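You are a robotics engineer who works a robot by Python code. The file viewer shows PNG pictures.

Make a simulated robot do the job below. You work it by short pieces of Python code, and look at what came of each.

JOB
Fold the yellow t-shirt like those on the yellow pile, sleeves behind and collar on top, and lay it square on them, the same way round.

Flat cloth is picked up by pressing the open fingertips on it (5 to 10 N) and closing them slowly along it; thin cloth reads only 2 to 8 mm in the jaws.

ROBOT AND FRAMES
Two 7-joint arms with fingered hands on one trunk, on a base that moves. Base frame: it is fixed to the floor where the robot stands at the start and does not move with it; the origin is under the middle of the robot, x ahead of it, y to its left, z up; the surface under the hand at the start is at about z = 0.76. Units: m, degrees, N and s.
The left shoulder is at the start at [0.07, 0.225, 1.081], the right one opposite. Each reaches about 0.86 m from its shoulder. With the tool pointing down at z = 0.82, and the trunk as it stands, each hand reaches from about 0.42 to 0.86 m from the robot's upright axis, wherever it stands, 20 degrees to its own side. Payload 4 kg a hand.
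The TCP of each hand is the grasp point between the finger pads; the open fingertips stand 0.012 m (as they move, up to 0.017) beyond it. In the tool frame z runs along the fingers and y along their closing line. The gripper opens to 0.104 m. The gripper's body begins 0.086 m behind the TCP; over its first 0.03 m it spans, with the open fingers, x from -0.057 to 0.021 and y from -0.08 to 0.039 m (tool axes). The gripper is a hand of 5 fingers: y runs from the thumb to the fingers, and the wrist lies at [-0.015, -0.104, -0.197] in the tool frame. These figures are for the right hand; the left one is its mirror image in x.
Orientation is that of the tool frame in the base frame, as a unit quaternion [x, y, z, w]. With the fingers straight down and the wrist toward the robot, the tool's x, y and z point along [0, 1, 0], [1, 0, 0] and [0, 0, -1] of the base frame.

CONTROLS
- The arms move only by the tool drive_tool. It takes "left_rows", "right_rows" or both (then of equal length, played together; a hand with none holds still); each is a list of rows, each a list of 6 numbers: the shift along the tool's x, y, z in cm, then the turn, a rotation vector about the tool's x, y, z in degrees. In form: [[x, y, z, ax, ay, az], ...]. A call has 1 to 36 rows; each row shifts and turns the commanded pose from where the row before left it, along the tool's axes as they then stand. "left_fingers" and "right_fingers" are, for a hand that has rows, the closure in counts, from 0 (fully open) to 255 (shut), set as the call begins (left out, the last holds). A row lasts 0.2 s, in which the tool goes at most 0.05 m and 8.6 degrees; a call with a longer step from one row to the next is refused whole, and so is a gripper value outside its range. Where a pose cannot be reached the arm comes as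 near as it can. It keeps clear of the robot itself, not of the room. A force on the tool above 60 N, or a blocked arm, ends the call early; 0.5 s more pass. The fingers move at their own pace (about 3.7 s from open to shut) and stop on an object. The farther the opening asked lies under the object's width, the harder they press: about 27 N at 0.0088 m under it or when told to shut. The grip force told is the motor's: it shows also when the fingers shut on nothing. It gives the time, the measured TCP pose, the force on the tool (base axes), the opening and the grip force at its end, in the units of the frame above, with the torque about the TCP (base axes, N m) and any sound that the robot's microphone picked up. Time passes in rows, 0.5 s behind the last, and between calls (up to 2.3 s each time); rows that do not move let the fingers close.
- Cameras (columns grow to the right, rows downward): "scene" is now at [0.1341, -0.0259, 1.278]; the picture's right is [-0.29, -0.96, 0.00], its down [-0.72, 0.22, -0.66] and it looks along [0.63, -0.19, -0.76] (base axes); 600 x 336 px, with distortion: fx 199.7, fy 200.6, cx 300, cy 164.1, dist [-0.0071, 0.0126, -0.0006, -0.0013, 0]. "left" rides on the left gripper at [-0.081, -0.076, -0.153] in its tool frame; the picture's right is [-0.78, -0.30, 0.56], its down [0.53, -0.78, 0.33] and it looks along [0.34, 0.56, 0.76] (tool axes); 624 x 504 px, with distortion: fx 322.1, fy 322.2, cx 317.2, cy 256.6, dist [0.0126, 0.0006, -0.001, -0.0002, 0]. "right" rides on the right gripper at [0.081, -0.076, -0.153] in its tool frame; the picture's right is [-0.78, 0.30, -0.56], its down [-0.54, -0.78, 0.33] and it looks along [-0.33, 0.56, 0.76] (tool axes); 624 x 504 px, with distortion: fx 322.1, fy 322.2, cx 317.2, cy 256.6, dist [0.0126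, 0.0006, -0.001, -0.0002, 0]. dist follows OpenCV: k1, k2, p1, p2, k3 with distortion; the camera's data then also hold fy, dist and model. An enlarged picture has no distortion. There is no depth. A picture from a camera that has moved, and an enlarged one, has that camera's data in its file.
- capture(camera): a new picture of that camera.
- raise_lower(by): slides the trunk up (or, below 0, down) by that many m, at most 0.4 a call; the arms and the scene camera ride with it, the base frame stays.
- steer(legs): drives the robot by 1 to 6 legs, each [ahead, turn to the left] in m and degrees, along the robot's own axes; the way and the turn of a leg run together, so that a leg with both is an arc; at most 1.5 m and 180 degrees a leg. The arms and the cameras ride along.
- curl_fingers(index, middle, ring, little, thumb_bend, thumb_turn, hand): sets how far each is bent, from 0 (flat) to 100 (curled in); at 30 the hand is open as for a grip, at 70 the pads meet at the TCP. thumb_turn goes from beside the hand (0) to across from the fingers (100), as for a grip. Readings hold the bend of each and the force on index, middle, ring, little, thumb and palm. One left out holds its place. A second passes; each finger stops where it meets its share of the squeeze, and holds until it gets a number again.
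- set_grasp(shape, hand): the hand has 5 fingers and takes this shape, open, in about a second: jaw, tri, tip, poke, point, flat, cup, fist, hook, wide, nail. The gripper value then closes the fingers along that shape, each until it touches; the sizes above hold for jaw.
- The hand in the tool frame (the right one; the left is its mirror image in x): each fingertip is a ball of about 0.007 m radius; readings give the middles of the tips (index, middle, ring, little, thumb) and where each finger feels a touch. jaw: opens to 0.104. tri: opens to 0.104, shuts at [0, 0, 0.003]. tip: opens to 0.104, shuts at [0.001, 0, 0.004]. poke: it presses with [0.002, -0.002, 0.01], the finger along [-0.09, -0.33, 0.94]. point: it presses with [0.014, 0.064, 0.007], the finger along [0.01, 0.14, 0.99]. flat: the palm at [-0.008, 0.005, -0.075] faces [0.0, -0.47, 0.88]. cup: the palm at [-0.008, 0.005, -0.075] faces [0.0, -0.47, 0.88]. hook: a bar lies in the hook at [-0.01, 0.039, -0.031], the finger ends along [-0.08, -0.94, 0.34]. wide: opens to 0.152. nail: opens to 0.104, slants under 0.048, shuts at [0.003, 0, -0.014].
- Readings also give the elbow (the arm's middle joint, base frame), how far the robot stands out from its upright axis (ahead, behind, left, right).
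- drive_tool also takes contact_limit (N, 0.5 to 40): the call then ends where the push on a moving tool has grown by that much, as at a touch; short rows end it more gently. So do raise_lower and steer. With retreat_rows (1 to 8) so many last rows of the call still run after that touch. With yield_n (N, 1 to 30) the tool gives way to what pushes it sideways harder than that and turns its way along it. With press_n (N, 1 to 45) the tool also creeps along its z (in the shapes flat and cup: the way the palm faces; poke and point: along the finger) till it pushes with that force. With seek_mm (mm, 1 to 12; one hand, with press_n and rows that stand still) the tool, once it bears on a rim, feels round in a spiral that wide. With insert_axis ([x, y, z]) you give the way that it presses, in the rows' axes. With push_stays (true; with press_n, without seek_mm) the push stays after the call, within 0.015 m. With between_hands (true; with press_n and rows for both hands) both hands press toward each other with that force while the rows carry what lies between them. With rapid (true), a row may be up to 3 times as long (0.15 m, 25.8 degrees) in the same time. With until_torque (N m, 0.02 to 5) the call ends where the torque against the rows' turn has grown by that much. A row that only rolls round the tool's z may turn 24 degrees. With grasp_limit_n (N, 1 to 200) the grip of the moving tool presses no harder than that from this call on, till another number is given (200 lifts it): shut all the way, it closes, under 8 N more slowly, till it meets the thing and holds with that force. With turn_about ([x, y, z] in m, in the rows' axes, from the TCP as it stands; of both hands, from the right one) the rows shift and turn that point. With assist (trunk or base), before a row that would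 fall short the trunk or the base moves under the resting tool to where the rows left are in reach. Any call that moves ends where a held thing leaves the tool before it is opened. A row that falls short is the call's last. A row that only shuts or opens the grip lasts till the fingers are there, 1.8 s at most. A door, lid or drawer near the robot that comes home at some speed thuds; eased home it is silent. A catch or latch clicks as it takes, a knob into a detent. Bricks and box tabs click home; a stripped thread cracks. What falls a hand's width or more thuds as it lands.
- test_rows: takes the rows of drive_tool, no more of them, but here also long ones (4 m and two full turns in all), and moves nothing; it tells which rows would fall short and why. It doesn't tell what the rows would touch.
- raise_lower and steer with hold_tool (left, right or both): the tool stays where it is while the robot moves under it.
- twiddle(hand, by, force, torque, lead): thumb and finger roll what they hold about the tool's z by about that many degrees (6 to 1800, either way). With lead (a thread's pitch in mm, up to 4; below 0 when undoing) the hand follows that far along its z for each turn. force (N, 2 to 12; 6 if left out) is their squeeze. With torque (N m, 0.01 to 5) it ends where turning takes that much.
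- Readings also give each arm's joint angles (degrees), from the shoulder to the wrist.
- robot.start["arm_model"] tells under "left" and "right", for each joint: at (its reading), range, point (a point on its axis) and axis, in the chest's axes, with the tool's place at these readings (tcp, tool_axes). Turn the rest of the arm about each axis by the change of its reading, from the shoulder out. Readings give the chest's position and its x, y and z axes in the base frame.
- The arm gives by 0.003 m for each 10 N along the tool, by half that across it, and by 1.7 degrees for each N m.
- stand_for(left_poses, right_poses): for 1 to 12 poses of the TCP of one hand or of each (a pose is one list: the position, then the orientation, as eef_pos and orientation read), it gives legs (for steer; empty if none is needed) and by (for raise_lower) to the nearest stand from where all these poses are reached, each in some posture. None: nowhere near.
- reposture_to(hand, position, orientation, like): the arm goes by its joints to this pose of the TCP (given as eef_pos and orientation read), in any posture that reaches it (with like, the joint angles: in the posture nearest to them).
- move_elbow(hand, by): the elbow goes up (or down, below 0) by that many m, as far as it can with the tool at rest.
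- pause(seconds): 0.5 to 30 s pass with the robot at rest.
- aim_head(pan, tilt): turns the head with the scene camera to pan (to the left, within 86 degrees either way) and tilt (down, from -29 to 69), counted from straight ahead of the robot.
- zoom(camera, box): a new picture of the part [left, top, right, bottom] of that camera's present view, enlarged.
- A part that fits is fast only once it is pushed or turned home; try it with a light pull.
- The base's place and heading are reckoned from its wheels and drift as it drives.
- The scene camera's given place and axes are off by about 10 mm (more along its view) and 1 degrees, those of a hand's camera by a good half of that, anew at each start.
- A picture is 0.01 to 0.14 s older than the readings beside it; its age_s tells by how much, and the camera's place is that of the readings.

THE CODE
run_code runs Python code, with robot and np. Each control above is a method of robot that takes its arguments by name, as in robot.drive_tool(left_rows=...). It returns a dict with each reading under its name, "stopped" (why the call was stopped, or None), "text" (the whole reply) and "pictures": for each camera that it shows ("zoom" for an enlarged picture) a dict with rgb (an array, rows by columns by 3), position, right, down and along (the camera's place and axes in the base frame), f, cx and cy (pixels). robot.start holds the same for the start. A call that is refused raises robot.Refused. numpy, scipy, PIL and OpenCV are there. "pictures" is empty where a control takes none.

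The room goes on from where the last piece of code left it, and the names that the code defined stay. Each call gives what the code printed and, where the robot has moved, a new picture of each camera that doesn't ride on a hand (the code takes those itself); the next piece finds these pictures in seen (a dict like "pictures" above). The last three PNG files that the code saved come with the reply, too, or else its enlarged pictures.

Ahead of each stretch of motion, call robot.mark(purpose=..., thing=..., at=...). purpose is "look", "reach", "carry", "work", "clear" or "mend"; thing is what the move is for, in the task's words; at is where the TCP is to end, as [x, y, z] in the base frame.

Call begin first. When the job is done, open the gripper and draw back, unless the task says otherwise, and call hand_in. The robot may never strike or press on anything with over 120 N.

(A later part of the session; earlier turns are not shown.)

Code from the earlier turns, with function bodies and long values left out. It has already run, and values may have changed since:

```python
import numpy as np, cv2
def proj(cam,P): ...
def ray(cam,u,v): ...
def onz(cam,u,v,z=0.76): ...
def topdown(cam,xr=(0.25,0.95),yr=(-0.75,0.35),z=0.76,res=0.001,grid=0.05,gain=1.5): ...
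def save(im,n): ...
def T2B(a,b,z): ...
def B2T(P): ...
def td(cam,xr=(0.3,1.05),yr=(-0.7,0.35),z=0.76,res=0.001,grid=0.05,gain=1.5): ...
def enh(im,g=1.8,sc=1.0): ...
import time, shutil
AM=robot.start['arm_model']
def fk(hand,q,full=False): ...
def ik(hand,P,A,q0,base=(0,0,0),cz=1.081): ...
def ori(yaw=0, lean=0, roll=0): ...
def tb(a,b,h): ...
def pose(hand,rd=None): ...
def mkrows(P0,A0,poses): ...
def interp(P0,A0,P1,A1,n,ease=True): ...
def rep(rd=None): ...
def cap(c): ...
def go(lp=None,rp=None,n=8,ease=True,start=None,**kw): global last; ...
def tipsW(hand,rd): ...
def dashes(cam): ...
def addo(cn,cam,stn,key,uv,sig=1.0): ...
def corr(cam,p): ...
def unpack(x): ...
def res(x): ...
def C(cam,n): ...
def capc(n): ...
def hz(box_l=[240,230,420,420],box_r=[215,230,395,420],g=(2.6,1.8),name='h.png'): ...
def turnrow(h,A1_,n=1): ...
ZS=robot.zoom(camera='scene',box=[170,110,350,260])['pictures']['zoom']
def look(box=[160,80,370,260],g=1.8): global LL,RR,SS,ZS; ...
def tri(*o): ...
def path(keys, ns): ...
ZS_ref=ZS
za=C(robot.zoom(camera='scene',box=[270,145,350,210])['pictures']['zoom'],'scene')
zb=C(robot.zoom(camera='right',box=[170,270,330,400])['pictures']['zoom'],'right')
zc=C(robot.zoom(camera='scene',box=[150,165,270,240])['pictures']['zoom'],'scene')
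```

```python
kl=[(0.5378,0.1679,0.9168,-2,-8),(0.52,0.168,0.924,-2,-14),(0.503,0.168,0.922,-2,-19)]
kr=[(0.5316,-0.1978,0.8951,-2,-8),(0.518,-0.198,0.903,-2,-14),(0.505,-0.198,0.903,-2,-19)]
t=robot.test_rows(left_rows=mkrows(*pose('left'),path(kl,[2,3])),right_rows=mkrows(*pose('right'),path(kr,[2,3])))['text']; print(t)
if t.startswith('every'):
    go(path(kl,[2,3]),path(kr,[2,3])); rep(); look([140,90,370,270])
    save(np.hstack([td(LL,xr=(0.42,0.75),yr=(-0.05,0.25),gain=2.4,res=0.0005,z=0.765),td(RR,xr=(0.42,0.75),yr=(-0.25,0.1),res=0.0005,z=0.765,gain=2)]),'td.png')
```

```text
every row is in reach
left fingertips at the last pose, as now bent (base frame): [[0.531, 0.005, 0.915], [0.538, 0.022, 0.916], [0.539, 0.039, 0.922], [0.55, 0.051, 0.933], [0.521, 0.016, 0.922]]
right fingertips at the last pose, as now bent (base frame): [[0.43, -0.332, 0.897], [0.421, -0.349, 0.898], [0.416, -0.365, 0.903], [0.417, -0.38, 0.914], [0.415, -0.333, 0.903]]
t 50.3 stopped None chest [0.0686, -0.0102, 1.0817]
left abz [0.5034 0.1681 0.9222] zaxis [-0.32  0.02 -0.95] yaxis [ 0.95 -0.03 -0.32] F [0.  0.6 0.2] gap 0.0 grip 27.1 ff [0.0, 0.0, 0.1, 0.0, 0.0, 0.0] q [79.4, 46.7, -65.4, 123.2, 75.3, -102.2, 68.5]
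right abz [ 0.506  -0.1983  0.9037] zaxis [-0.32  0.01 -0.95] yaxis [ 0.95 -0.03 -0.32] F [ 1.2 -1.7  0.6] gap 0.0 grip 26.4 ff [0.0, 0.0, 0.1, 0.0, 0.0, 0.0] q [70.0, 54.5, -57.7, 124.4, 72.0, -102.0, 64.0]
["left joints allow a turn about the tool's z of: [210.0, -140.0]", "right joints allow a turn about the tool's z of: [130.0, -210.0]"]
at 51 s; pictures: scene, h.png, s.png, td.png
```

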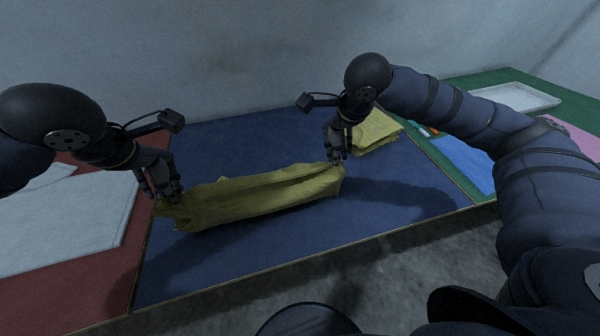

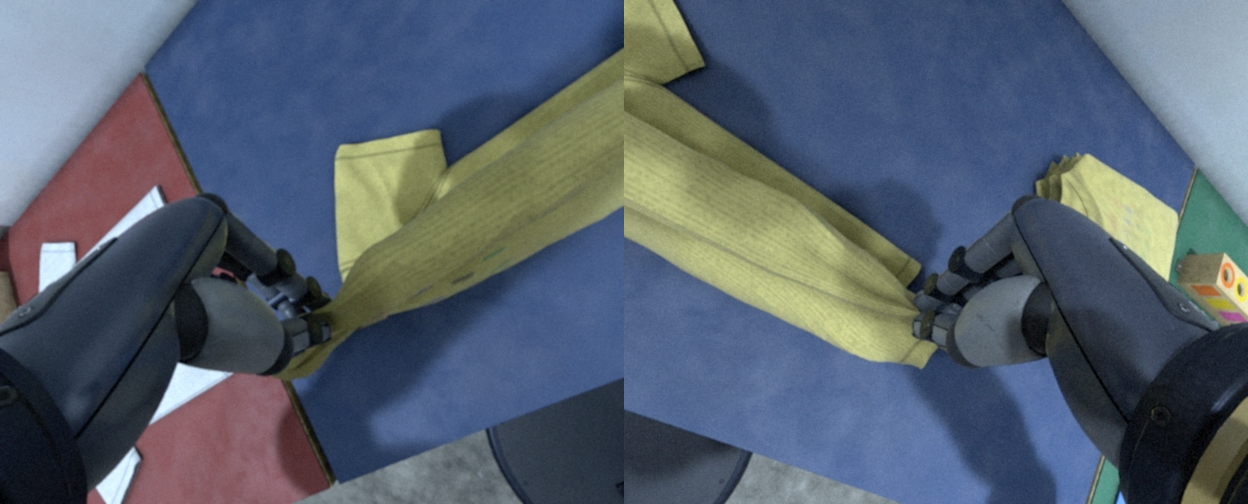

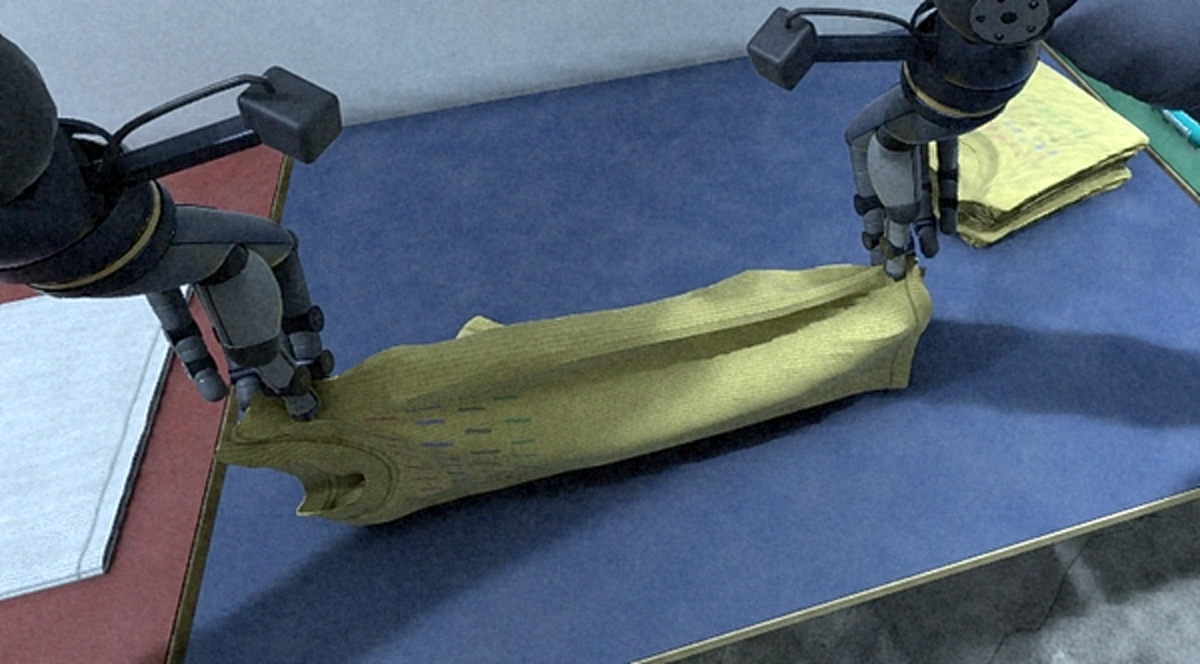

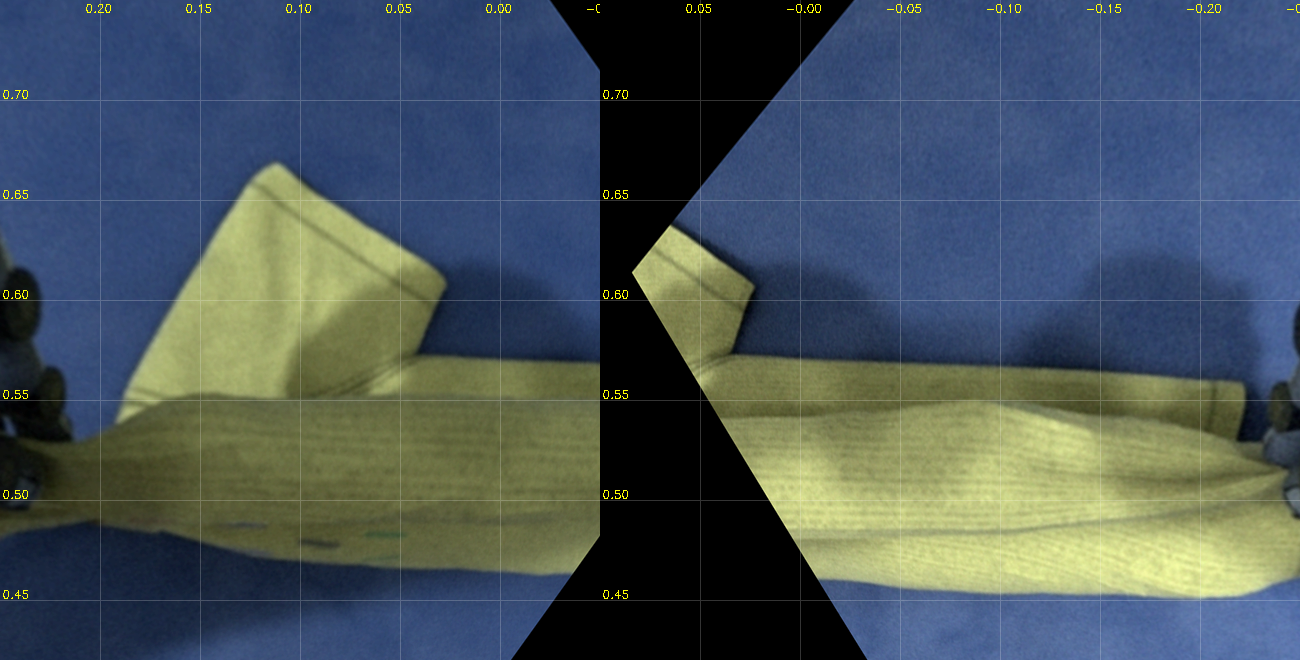

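```python
kl=[(0.5034,0.168,0.922,-2,-19),(0.502,0.168,0.902,-2,-21),(0.537,0.168,0.876,-2,-24),(0.572,0.168,0.846,-2,-27),(0.594,0.168,0.818,-2,-29)]
kr=[(0.506,-0.1983,0.9037,-2,-19),(0.505,-0.1983,0.889,-2,-21),(0.53,-0.1983,0.868,-2,-24),(0.56,-0.1983,0.842,-2,-27),(0.58,-0.1983,0.817,-2,-29)]
ns=[3,4,3,3]
t=robot.test_rows(left_rows=mkrows(*pose('left'),path(kl,ns)),right_rows=mkrows(*pose('right'),path(kr,ns)))['text']; print(t)
if t.startswith('every'):
    go(path(kl,ns),path(kr,ns)); rep(); look([140,90,370,270])
    save(np.hstack([td(LL,xr=(0.45,0.78),yr=(-0.05,0.25),gain=2.4,res=0.0005,z=0.765),td(RR,xr=(0.45,0.78),yr=(-0.25,0.1),res=0.0005,z=0.765,gain=2)]),'td.png')
```

```text
every row is in reach
left fingertips at the last pose, as now bent (base frame): [[0.616, -0.021, 0.811], [0.623, -0.004, 0.811], [0.626, 0.012, 0.817], [0.638, 0.024, 0.827], [0.608, -0.011, 0.819]]
right fingertips at the last pose, as now bent (base frame): [[0.499, -0.353, 0.81], [0.491, -0.37, 0.811], [0.486, -0.386, 0.816], [0.489, -0.402, 0.826], [0.487, -0.354, 0.817]]
t 54.1 stopped None chest [0.0684, -0.0103, 1.0816]
left abz [0.5934 0.1679 0.817 ] zaxis [-0.49  0.02 -0.87] yaxis [ 0.87 -0.03 -0.49] F [ 1.   0.4 -0.1] gap 0.0 grip 27.2 ff [0.1, 0.0, 0.0, 0.0, 0.0, 0.1] q [72.6, 37.2, -72.7, 94.2, 70.4, -92.4, 51.2]
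right abz [ 0.579  -0.1979  0.8158] zaxis [-0.49  0.02 -0.87] yaxis [ 0.87 -0.03 -0.49] F [-0.2  1.3 -1.3] gap 0.0 grip 27.2 ff [0.0, 0.1, 0.0, 0.0, 0.0, 0.0] q [65.3, 44.3, -63.6, 99.0, 67.8, -95.7, 50.2]
["left joints allow a turn about the tool's z of: [120.0, -110.0]", "right joints allow a turn about the tool's z of: [120.0, -120.0]"]
at 55 s; pictures: scene, h.png, s.png, td.png
```

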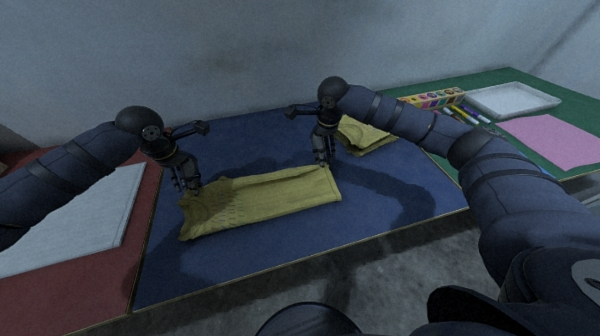

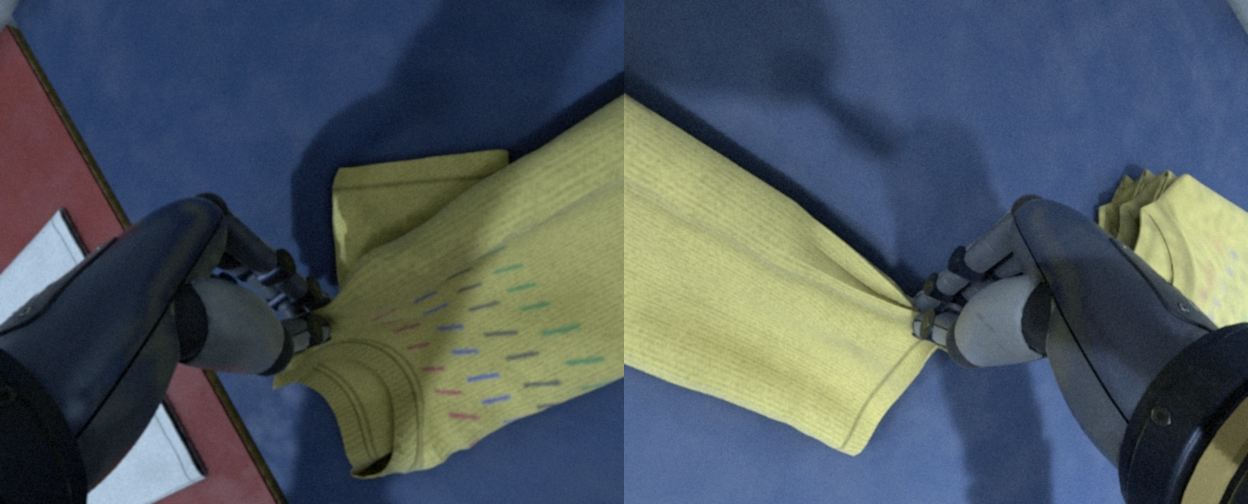

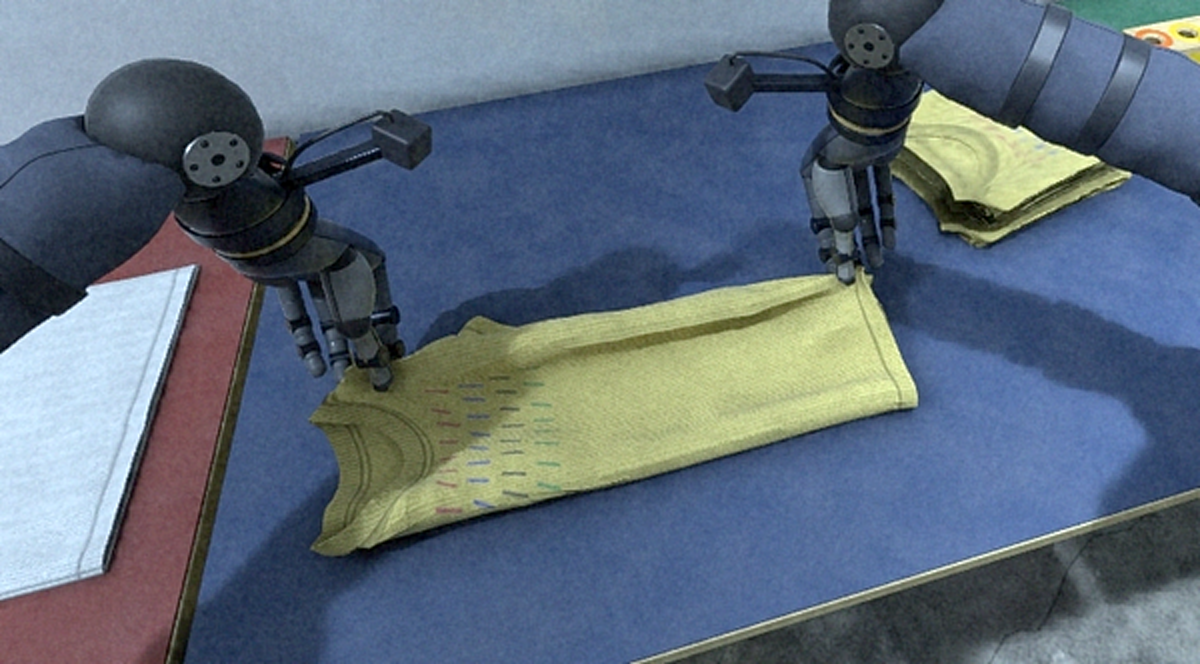

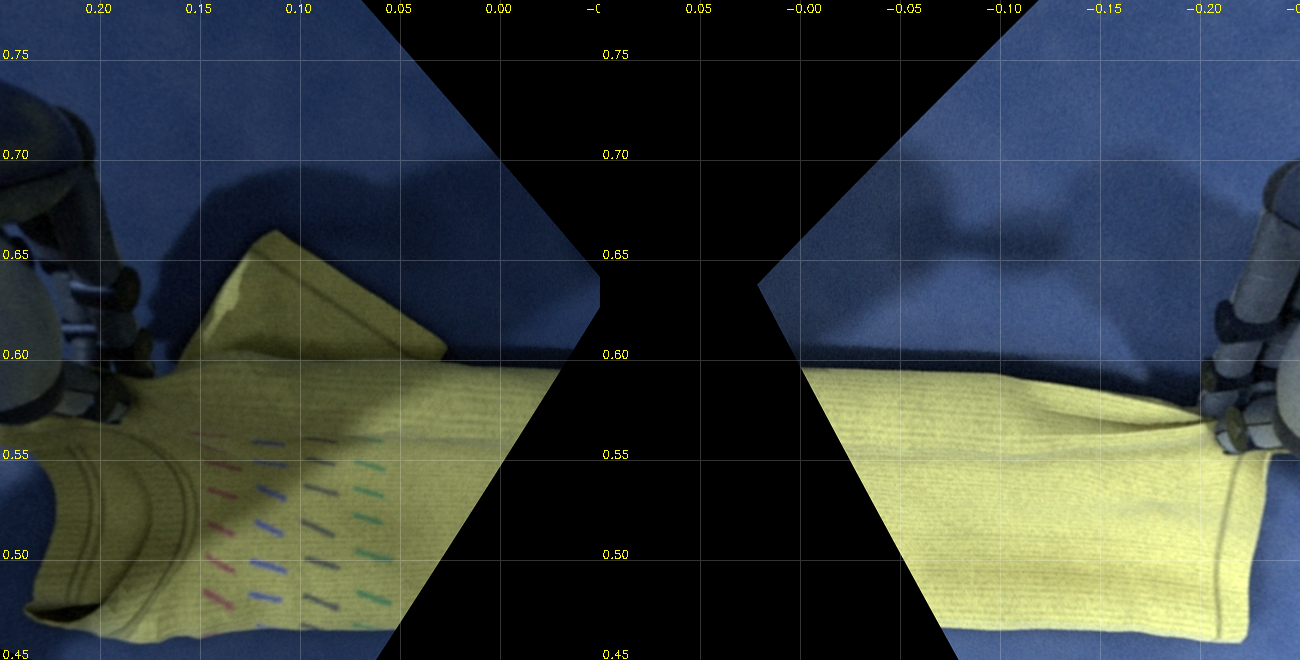

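```python
kl=[(0.5934,0.168,0.817,-2,-29),(0.627,0.168,0.799,-2,-30),(0.654,0.168,0.789,-2,-30)]
kr=[(0.579,-0.198,0.816,-2,-29),(0.614,-0.198,0.797,-2,-30),(0.641,-0.198,0.786,-2,-30)]
go(path(kl,[4,4]),path(kr,[4,4])); rep(); look([150,100,370,270])
save(np.hstack([td(LL,xr=(0.45,0.78),yr=(-0.05,0.25),gain=2.4,res=0.0005,z=0.77),td(RR,xr=(0.45,0.78),yr=(-0.25,0.1),res=0.0005,z=0.77,gain=1.5)]),'td.png')
```

```text
t 57.4 stopped None chest [0.0687, -0.0103, 1.0816]
left abz [0.6548 0.1676 0.7892] zaxis [-0.5   0.02 -0.87] yaxis [ 0.87 -0.03 -0.5 ] F [ 0.8  0.8 -0.3] gap 0.0 grip 26.7 ff [0.0, 0.1, 0.1, 0.1, 0.1, 0.0] q [72.7, 29.2, -73.3, 75.2, 68.6, -88.3, 41.3]
right abz [ 0.6415 -0.1983  0.7864] zaxis [-0.5   0.01 -0.87] yaxis [ 0.87 -0.03 -0.5 ] F [-0.1 -0.9  1.7] gap 0.0 grip 26.9 ff [0.1, 0.0, 0.1, 0.1, 0.0, 0.1] q [66.7, 36.0, -65.1, 80.6, 64.8, -91.5, 40.8]
["left joints allow a turn about the tool's z of: [80.0, -90.0]", "right joints allow a turn about the tool's z of: [100.0, -90.0]"]
at 59 s; pictures: scene, h.png, s.png, td.png
```

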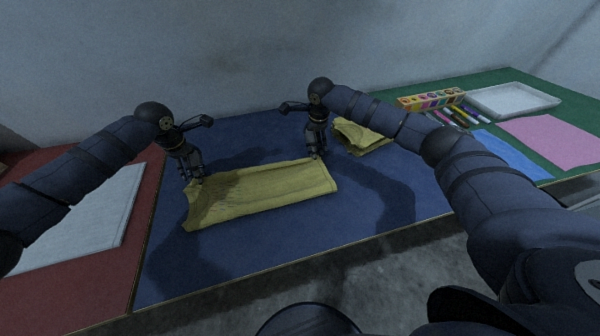

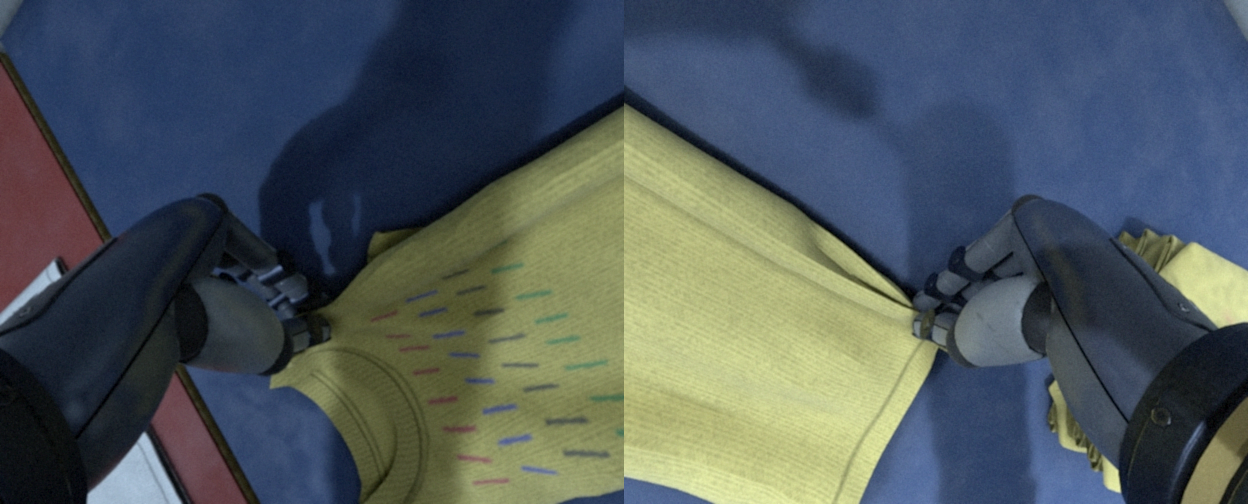

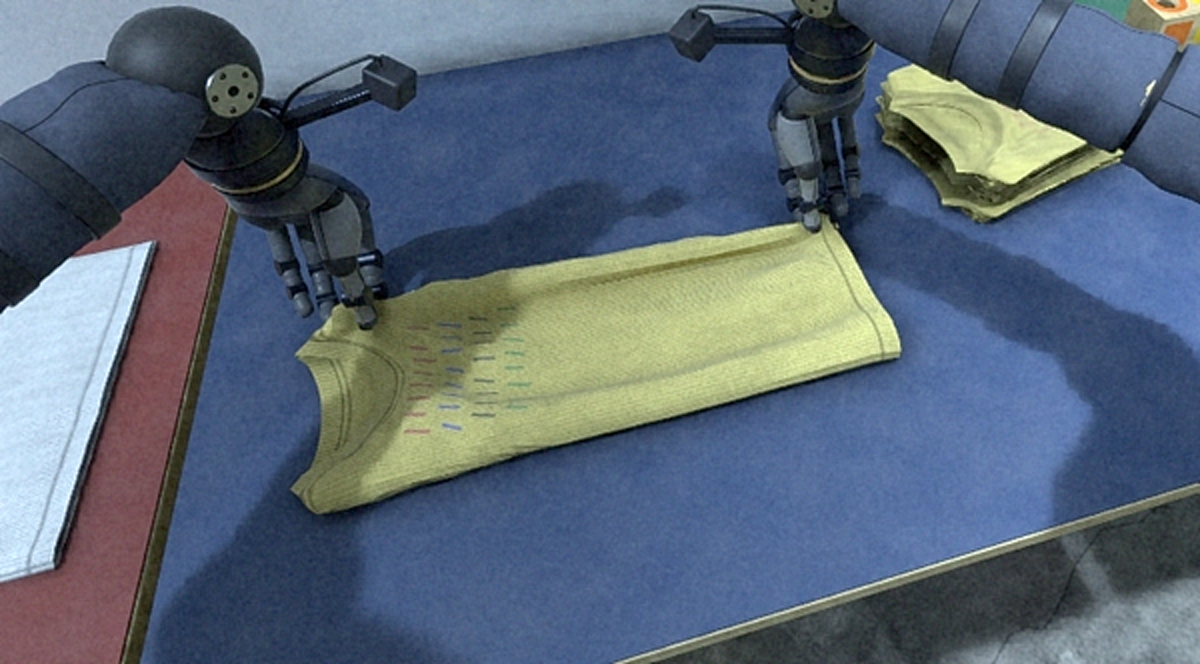

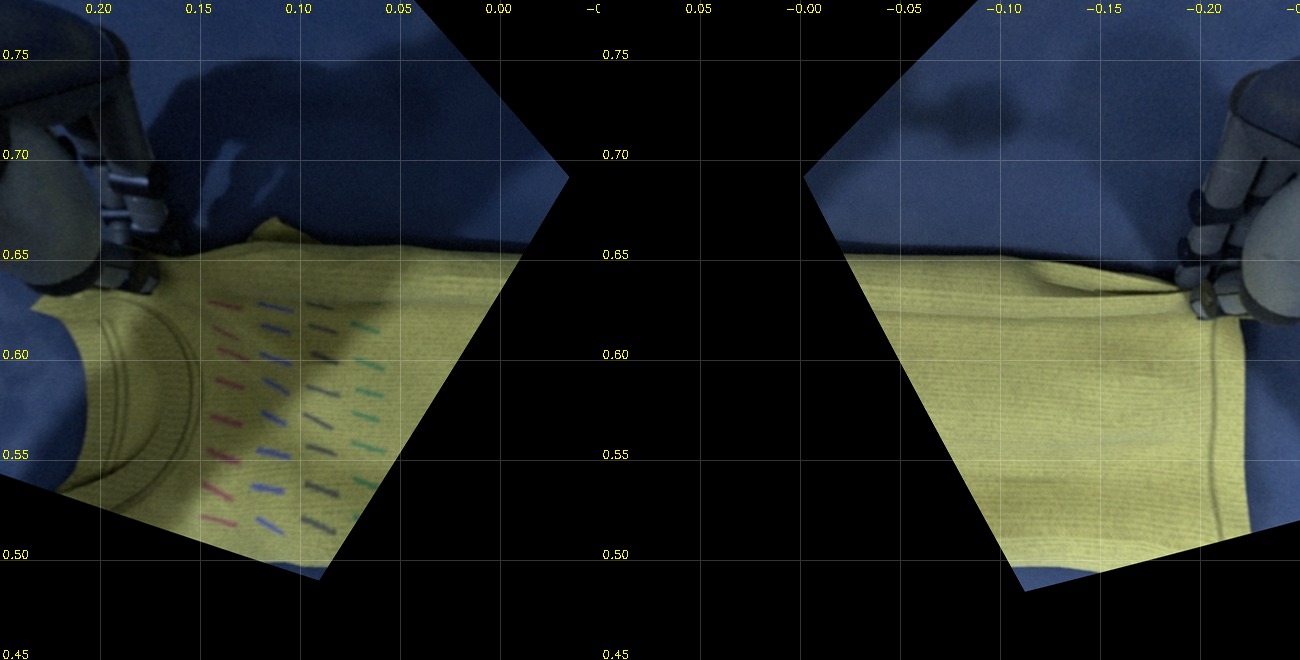

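```python
save(np.vstack([td(ZS_ref,xr=(0.46,0.72),yr=(-0.27,0.27),z=0.77,res=0.0005),td(ZS,xr=(0.46,0.72),yr=(-0.27,0.27),z=0.77,res=0.0005)]),'td.png')
```

```text
at 59 s; pictures: td.png
```

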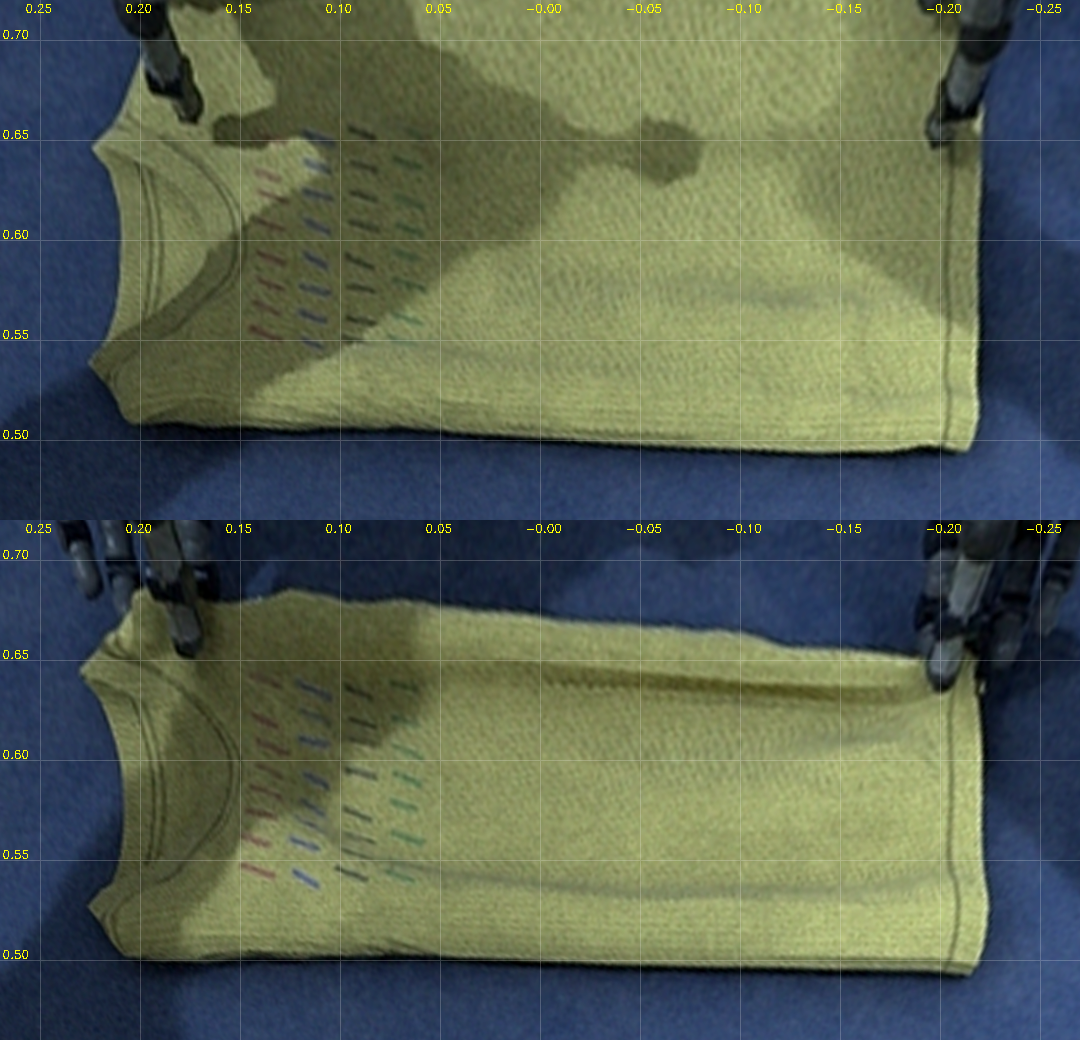

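```python
go((T2B(0.662,0.168,0.787),ori(-2,-30)),(T2B(0.650,-0.198,0.784),ori(-2,-30)),n=3)
robot.mark(purpose='clear',thing='yellow t-shirt',at=list(T2B(0.675,0.168,0.85)))
kl=[(0.662,0.168,0.787,-2,-30),(0.663,0.168,0.790,-2,-29),(0.67,0.169,0.805,-2,-25),(0.675,0.168,0.85,-2,-14)]
kr=[(0.650,-0.198,0.784,-2,-30),(0.651,-0.198,0.788,-2,-29),(0.658,-0.199,0.803,-2,-25),(0.66,-0.198,0.85,-2,-14)]
go(path(kl,[4,3,4]),path(kr,[4,3,4]),left_fingers=165,right_fingers=165); rep(); look([150,100,370,270])
save(np.vstack([td(ZS,xr=(0.46,0.74),yr=(-0.27,0.27),z=0.77,res=0.0005),np.hstack([td(LL,xr=(0.46,0.74),yr=(0,0.27),gain=2,res=0.0005,z=0.77),td(RR,xr=(0.46,0.74),yr=(-0.27,0.0),res=0.0005,z=0.77,gain=1.5)])[:,:1080]]),'td.png')
```

```text
t 63.2 stopped None chest [0.0684, -0.0102, 1.0802]
left abz [0.6753 0.1681 0.8495] zaxis [-0.25  0.01 -0.97] yaxis [ 0.97 -0.03 -0.25] F [-0.1  1.   0.4] gap 0.0382 grip 0.0 ff [0.0, 0.1, 0.0, 0.0, 0.0, 0.0] q [76.4, 34.9, -72.2, 88.2, 61.4, -84.1, 48.1]
right abz [ 0.6592 -0.1984  0.8502] zaxis [-0.24  0.01 -0.97] yaxis [ 0.97 -0.03 -0.24] F [ 0.9 -1.5 -1.5] gap 0.0368 grip 0.1 ff [0.0, 0.1, 0.0, 0.0, 0.1, 0.1] q [69.7, 41.8, -63.2, 94.1, 58.4, -87.7, 47.5]
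["left joints allow a turn about the tool's z of: [110.0, -110.0]", "right joints allow a turn about the tool's z of: [120.0, -120.0]"]
at 63 s; pictures: scene, h.png, s.png, td.png
```

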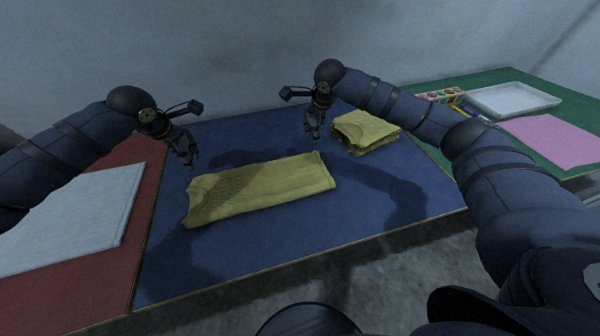

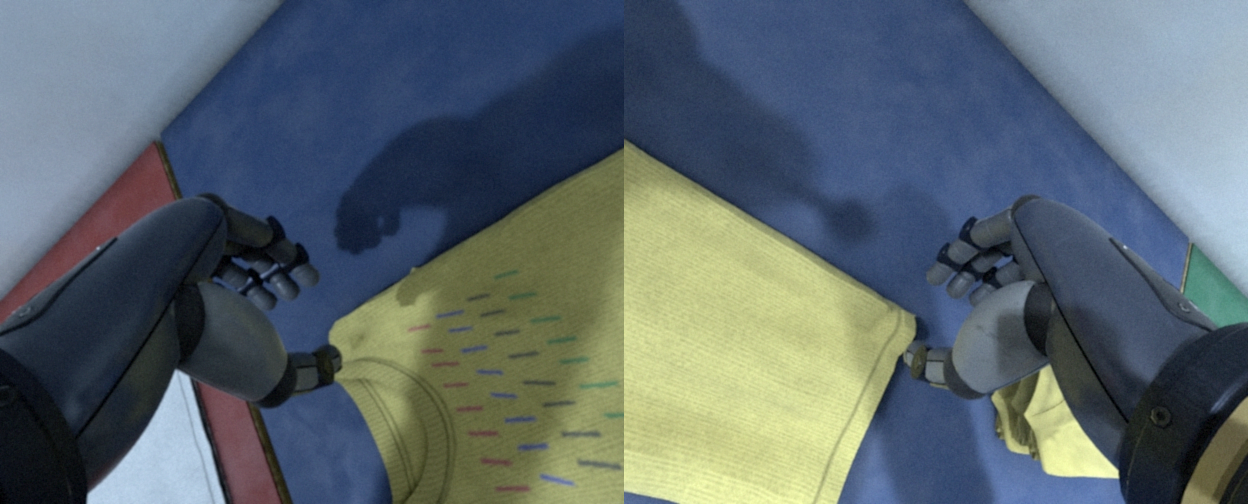

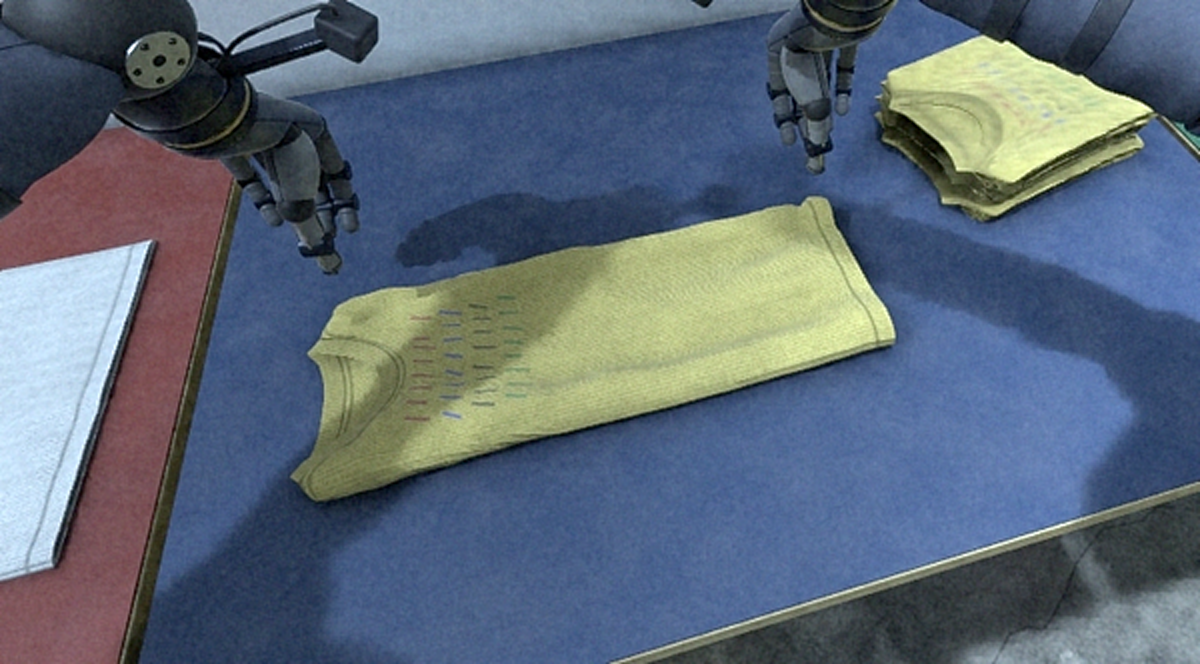

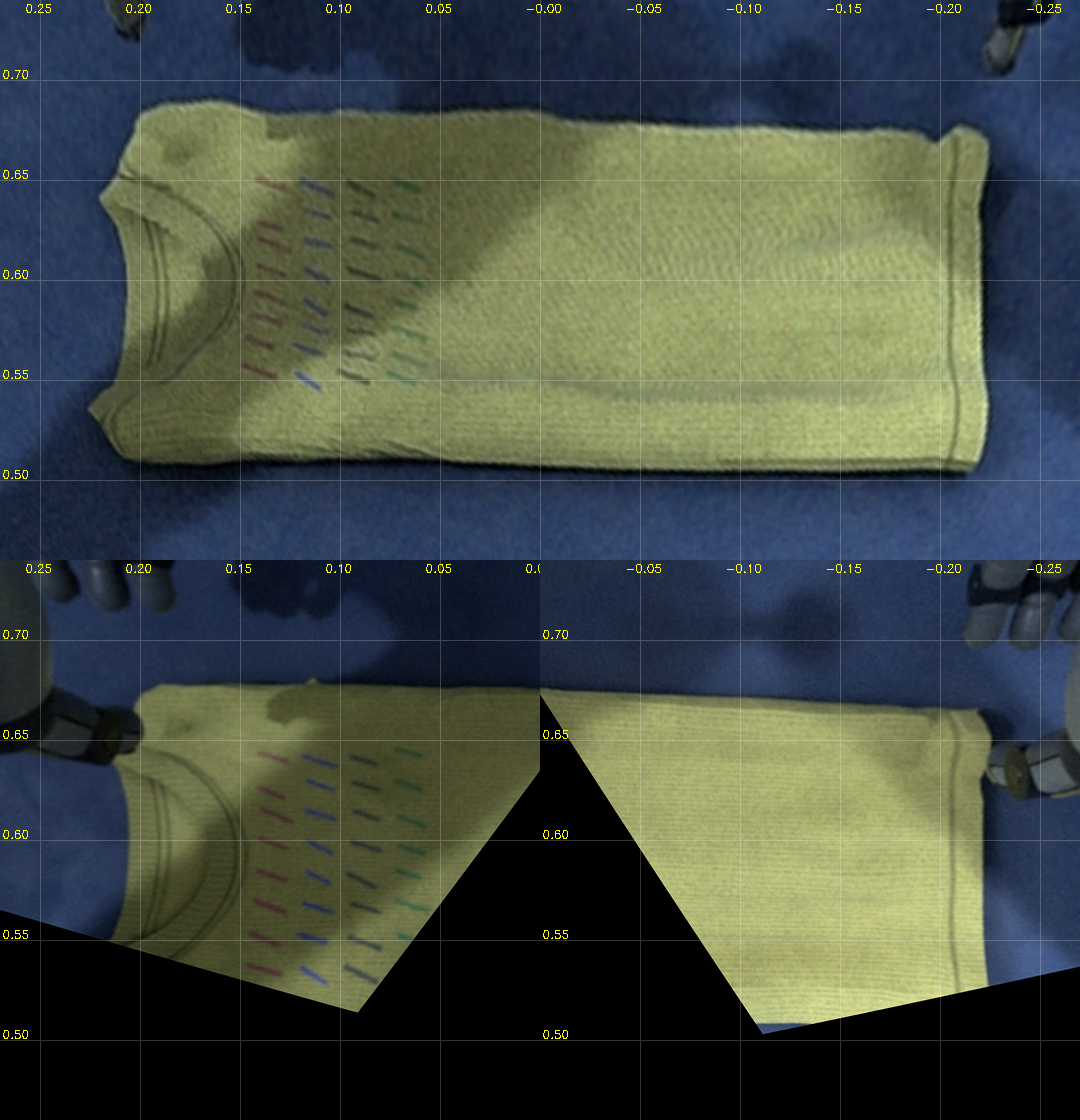

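```python
dP=np.array([0.212,-0.977]); eP=np.array([0.977,0.212])
def pair(mid,z,yaw,lean,half=0.061):
    e=np.array([np.cos(np.radians(yaw)),np.sin(np.radians(yaw))])
    l=np.array(mid)+half*e; r_=np.array(mid)-half*e
    return (l[0],l[1],z,yaw-90,-lean),(r_[0],r_[1],z,yaw+90,lean)
fin=np.array([0.7217,-0.5076])
pick=[pair((0.591,-0.003),0.775,0,0),pair((0.591,-0.02),1.04,0,0)]
place=[pair(fin-0.23*dP,1.04,12,5),pair(fin-0.11*dP,0.93,12,18),pair(fin,0.845,12,28)]
def margin(base,seq,cz=1.081,verbose=False):
    m=1e9
    for i,h in enumerate(('left','right')):
        q=np.array([62,20,-60,75,88,-78,-50.]); rg=np.array(AM[h]['range'])
        for s_ in seq:
            k=s_[i]; q,e,ea=ik(h,T2B(*k[:3]),ori(*k[3:]),q,base,cz)
            mm=min(np.min(np.minimum(q-rg[:,0],rg[:,1]-q)),(q[3]-10)/2)-e-ea
            if verbose: print(h,np.round(k,2),q.round(0),round(e,1))
            m=min(m,mm)
    return m
t0=time.time()
for a in (0.10,0.14):
  for b in (-0.25,-0.32,-0.39,-0.46):
    print(a,b,'pick',[(h,round(margin(tb(a,b,h),pick))) for h in (10,20,30,40)],'place',[(h,round(margin(tb(a,b,h),place))) for h in (-25,-15,-5,5)])
print(time.time()-t0)
```

```text
0.1 -0.25 pick [(10, 11), (20, 10), (30, -5), (40, -23)] place [(-25, -29), (-15, -44), (-5, -67), (5, -103)]
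0.1 -0.32 pick [(10, 6), (20, 6), (30, -13), (40, -35)] place [(-25, -18), (-15, -22), (-5, -42), (5, -72)]
0.1 -0.39 pick [(10, -3), (20, -3), (30, -26), (40, -47)] place [(-25, -17), (-15, -3), (-5, -25), (5, -47)]
0.1 -0.46 pick [(10, -50), (20, -21), (30, -41), (40, -62)] place [(-25, -44), (-15, -8), (-5, -10), (5, -29)]
0.14 -0.25 pick [(10, 12), (20, 11), (30, 10), (40, -2)] place [(-25, -8), (-15, -26), (-5, -51), (5, -86)]
0.14 -0.32 pick [(10, 7), (20, 7), (30, 6), (40, -15)] place [(-25, 6), (-15, -5), (-5, -24), (5, -55)]
0.14 -0.39 pick [(10, 1), (20, 3), (30, -5), (40, -28)] place [(-25, 0), (-15, 10), (-5, -6), (5, -29)]
0.14 -0.46 pick [(10, -46), (20, -2), (30, -22), (40, -44)] place [(-25, -29), (-15, 3), (-5, 13), (5, -9)]
10.796911239624023
at 63 s; pictures: none, as the robot has not moved
```

```python
robot.mark(purpose='reach',thing='yellow t-shirt, middle fold line',at=list(T2B(0.652,-0.004,0.776)))
kl=[(0.6753,0.168,0.8495,-2,-14),(0.662,0.08,0.855,-52,-5),(0.652,0.005,0.825,-87,0),(0.652,-0.004,0.80,-91,0)]
kr=[(0.659,-0.198,0.850,-2,-14),(0.575,-0.10,0.855,50,-5),(0.532,-0.012,0.825,85,0),(0.53,-0.002,0.80,89,0)]
ns=[8,6,3]
t=robot.test_rows(left_rows=mkrows(*pose('left'),path(kl,ns)),right_rows=mkrows(*pose('right'),path(kr,ns)))['text']; print(t)
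if t.startswith('every'):
    go(path(kl,ns),path(kr,ns),left_fingers=120,right_fingers=120); rep(); look([150,90,370,270])
    save(np.hstack([td(LL,xr=(0.46,0.74),yr=(-0.14,0.14),gain=2,res=0.0005,z=0.77),td(RR,xr=(0.46,0.74),yr=(-0.14,0.14),res=0.0005,z=0.77,gain=1.5)]),'td.png')
```

```text
every row is in reach
left fingertips at the last pose, as now bent (base frame): [[0.607, -0.218, 0.796], [0.623, -0.223, 0.796], [0.64, -0.228, 0.8], [0.652, -0.234, 0.812], [0.63, -0.169, 0.797]]
right fingertips at the last pose, as now bent (base frame): [[0.509, -0.131, 0.796], [0.525, -0.137, 0.796], [0.541, -0.141, 0.8], [0.556, -0.144, 0.812], [0.498, -0.182, 0.797]]
t 67.0 stopped None chest [0.0686, -0.0103, 1.0817]
left abz [ 0.6508 -0.0039  0.7997] zaxis [-0. -0. -1.] yaxis [-0.02 -1.    0.  ] F [-1.9 -0.2 -0.6] gap 0.0548 grip 0.1 ff [0.0, 0.1, 0.1, 0.1, 0.0, 0.1] q [68.8, 16.3, -68.0, 67.8, 92.1, -70.3, -48.4]
right abz [ 0.5301 -0.0019  0.7992] zaxis [-0. -0. -1.] yaxis [ 0.02  1.   -0.  ] F [ 0.2 -1.9  1.1] gap 0.0529 grip 0.1 ff [0.0, 0.0, 0.0, 0.0, 0.0, 0.0] q [60.9, 32.2, -67.8, 103.5, 83.2, -67.2, -26.3]
["left joints allow a turn about the tool's z of: [50.0, -100.0]", "right joints allow a turn about the tool's z of: [170.0, -90.0]"]
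at 67 s; pictures: scene, h.png, s.png, td.png
```

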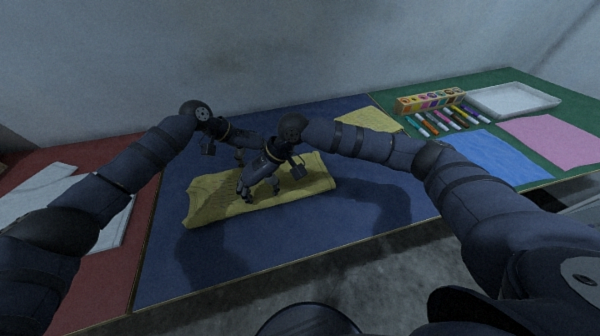

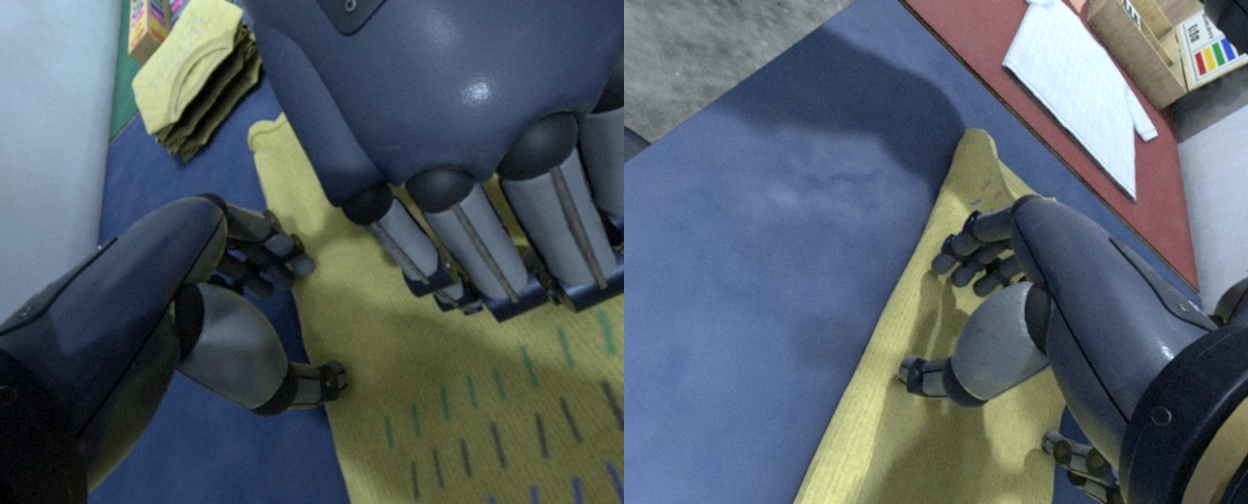

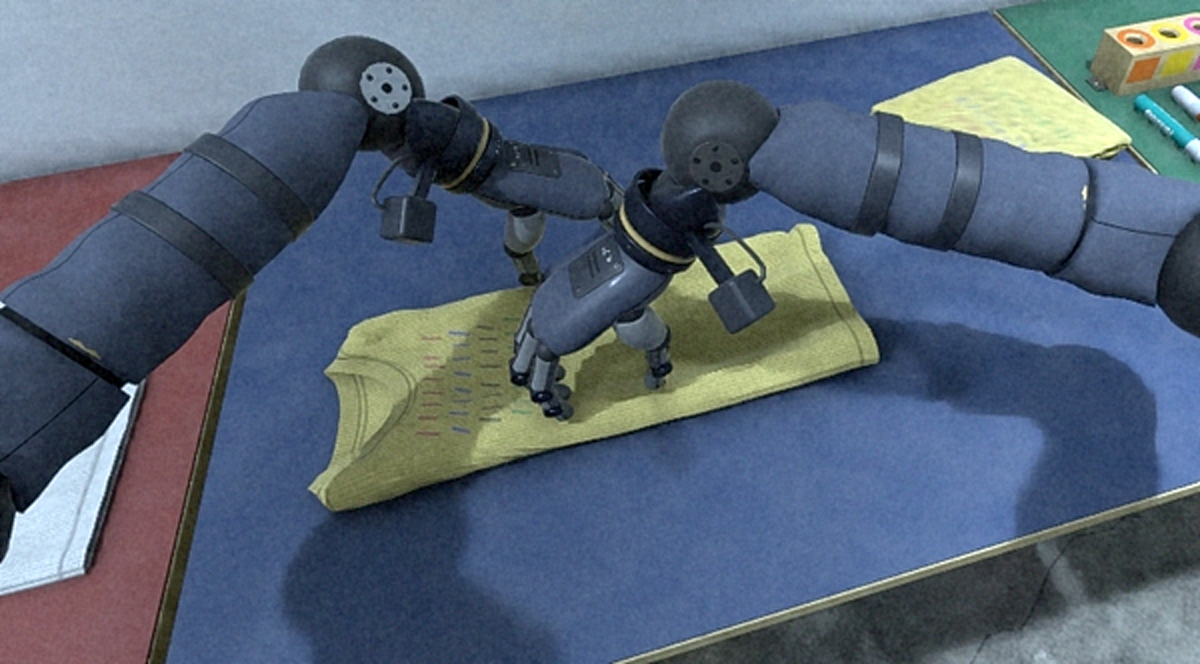

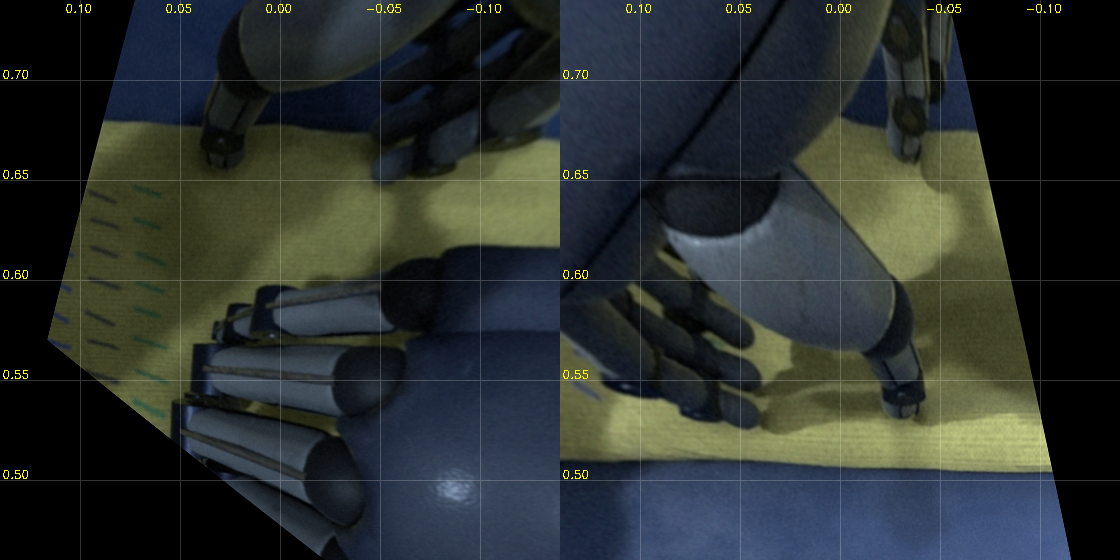

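```python
go((T2B(0.649,-0.004,0.777),ori(-91,-0.3)),(T2B(0.53,-0.002,0.777),ori(89,-0.3)),n=4)
rep()
last=robot.drive_tool(left_rows=[[0]*6]*7,right_rows=[[0]*6]*7,press_n=8.5)
rep()
for h in ('left','right'): print(h,B2T(np.array(last[h+'_torque'])).round(2))
ok=all(0.770<last[h+'_eef_pos'][2]<0.779 and last[h+'_wrist_force'][2]>6 for h in ('left','right'))
if ok:
    robot.mark(purpose='work',thing='yellow t-shirt, fold in half',at=list(T2B(0.649,-0.004,1.04)))
    rows=[[0]*6]*4
    last=robot.drive_tool(left_rows=rows,right_rows=rows,press_n=8,left_fingers=255,right_fingers=255)
    rep()
    for h in ('left','right'): print(last[h+'_fingertips'])
look([150,90,370,270])
```

```text
t 68.2 stopped None chest [0.0684, -0.0102, 1.0817]
left abz [ 0.6493 -0.0033  0.7775] zaxis [ 0.    0.01 -1.  ] yaxis [-0.02 -1.   -0.01] F [0.2 1.5 0. ] gap 0.055 grip 0.0 ff [0.0, 0.1, 0.1, 0.0, 0.0, 0.1] q [67.0, 16.0, -68.5, 67.1, 90.8, -68.9, -49.5]
right abz [ 0.5303 -0.0016  0.7773] zaxis [ 0. -0. -1.] yaxis [ 0.02  1.   -0.  ] F [ 0.9 -0.1  2.6] gap 0.0529 grip 0.1 ff [0.1, 0.0, 0.1, 0.0, 0.0, 0.0] q [58.8, 32.1, -68.8, 102.6, 81.1, -65.2, -27.7]
["left joints allow a turn about the tool's z of: [50.0, -90.0]", "right joints allow a turn about the tool's z of: [170.0, -90.0]"]
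t 70.3 stopped None chest [0.067, -0.0096, 1.0818]
left abz [ 0.6497 -0.0039  0.7746] zaxis [ 0.01  0.   -1.  ] yaxis [-0.02 -1.   -0.  ] F [-0.4  3.9  8.9] gap 0.055 grip 0.1 ff [0.0, 0.1, 0.0, 0.0, 0.0, 0.0] q [66.5, 15.8, -68.3, 66.6, 90.8, -68.3, -50.2]
right abz [ 0.5307 -0.0012  0.7752] zaxis [ 0.01  0.01 -1.  ] yaxis [0.02 1.   0.01] F [ 0.6 -3.   9.8] gap 0.0547 grip 0.0 ff [0.1, 0.1, 0.0, 0.0, 0.1, 0.1] q [58.3, 32.2, -68.7, 102.3, 81.1, -64.5, -28.3]
["left joints allow a turn about the tool's z of: [50.0, -90.0]", "right joints allow a turn about the tool's z of: [110.0, -90.0]"]
left [-0.21 -0.16  0.2 ]
right [ 0.4  -0.    0.11]
t 74.0 stopped None chest [0.0673, -0.0098, 1.0817]
left abz [ 0.6485 -0.0049  0.7752] zaxis [ 0.  0. -1.] yaxis [-0.02 -1.   -0.  ] F [-0.7  0.5  7.9] gap 0.0 grip 27.1 ff [0.0, 0.0, 0.0, 0.0, 0.0, 0.0] q [66.6, 15.8, -68.4, 66.9, 90.6, -68.5, -49.8]
right abz [ 0.5303 -0.001   0.7756] zaxis [ 0.01 -0.   -1.  ] yaxis [ 0.02  1.   -0.  ] F [ 1.7 -1.1  8.5] gap 0.0 grip 26.7 ff [0.0, 0.1, 0.0, 0.1, 0.0, 0.0] q [58.5, 32.0, -68.8, 102.4, 80.9, -64.9, -28.0]
["left joints allow a turn about the tool's z of: [50.0, -90.0]", "right joints allow a turn about the tool's z of: [110.0, -90.0]"]
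[[-0.0064, 0.0063, 0.0049], [0.0102, 0.0057, 0.0045], [0.028, 0.0003, 0.0008], [0.042, 0.0013, -0.0119], [-0.0003, -0.0118, 0.0046]]
[[0.0061, 0.0033, 0.0045], [-0.01, 0.0037, 0.0038], [-0.0278, 0.0022, 0.0013], [-0.0426, 0.0012, -0.0118], [0.0002, -0.013, 0.0034]]
at 74 s; pictures: scene, h.png, s.png
```

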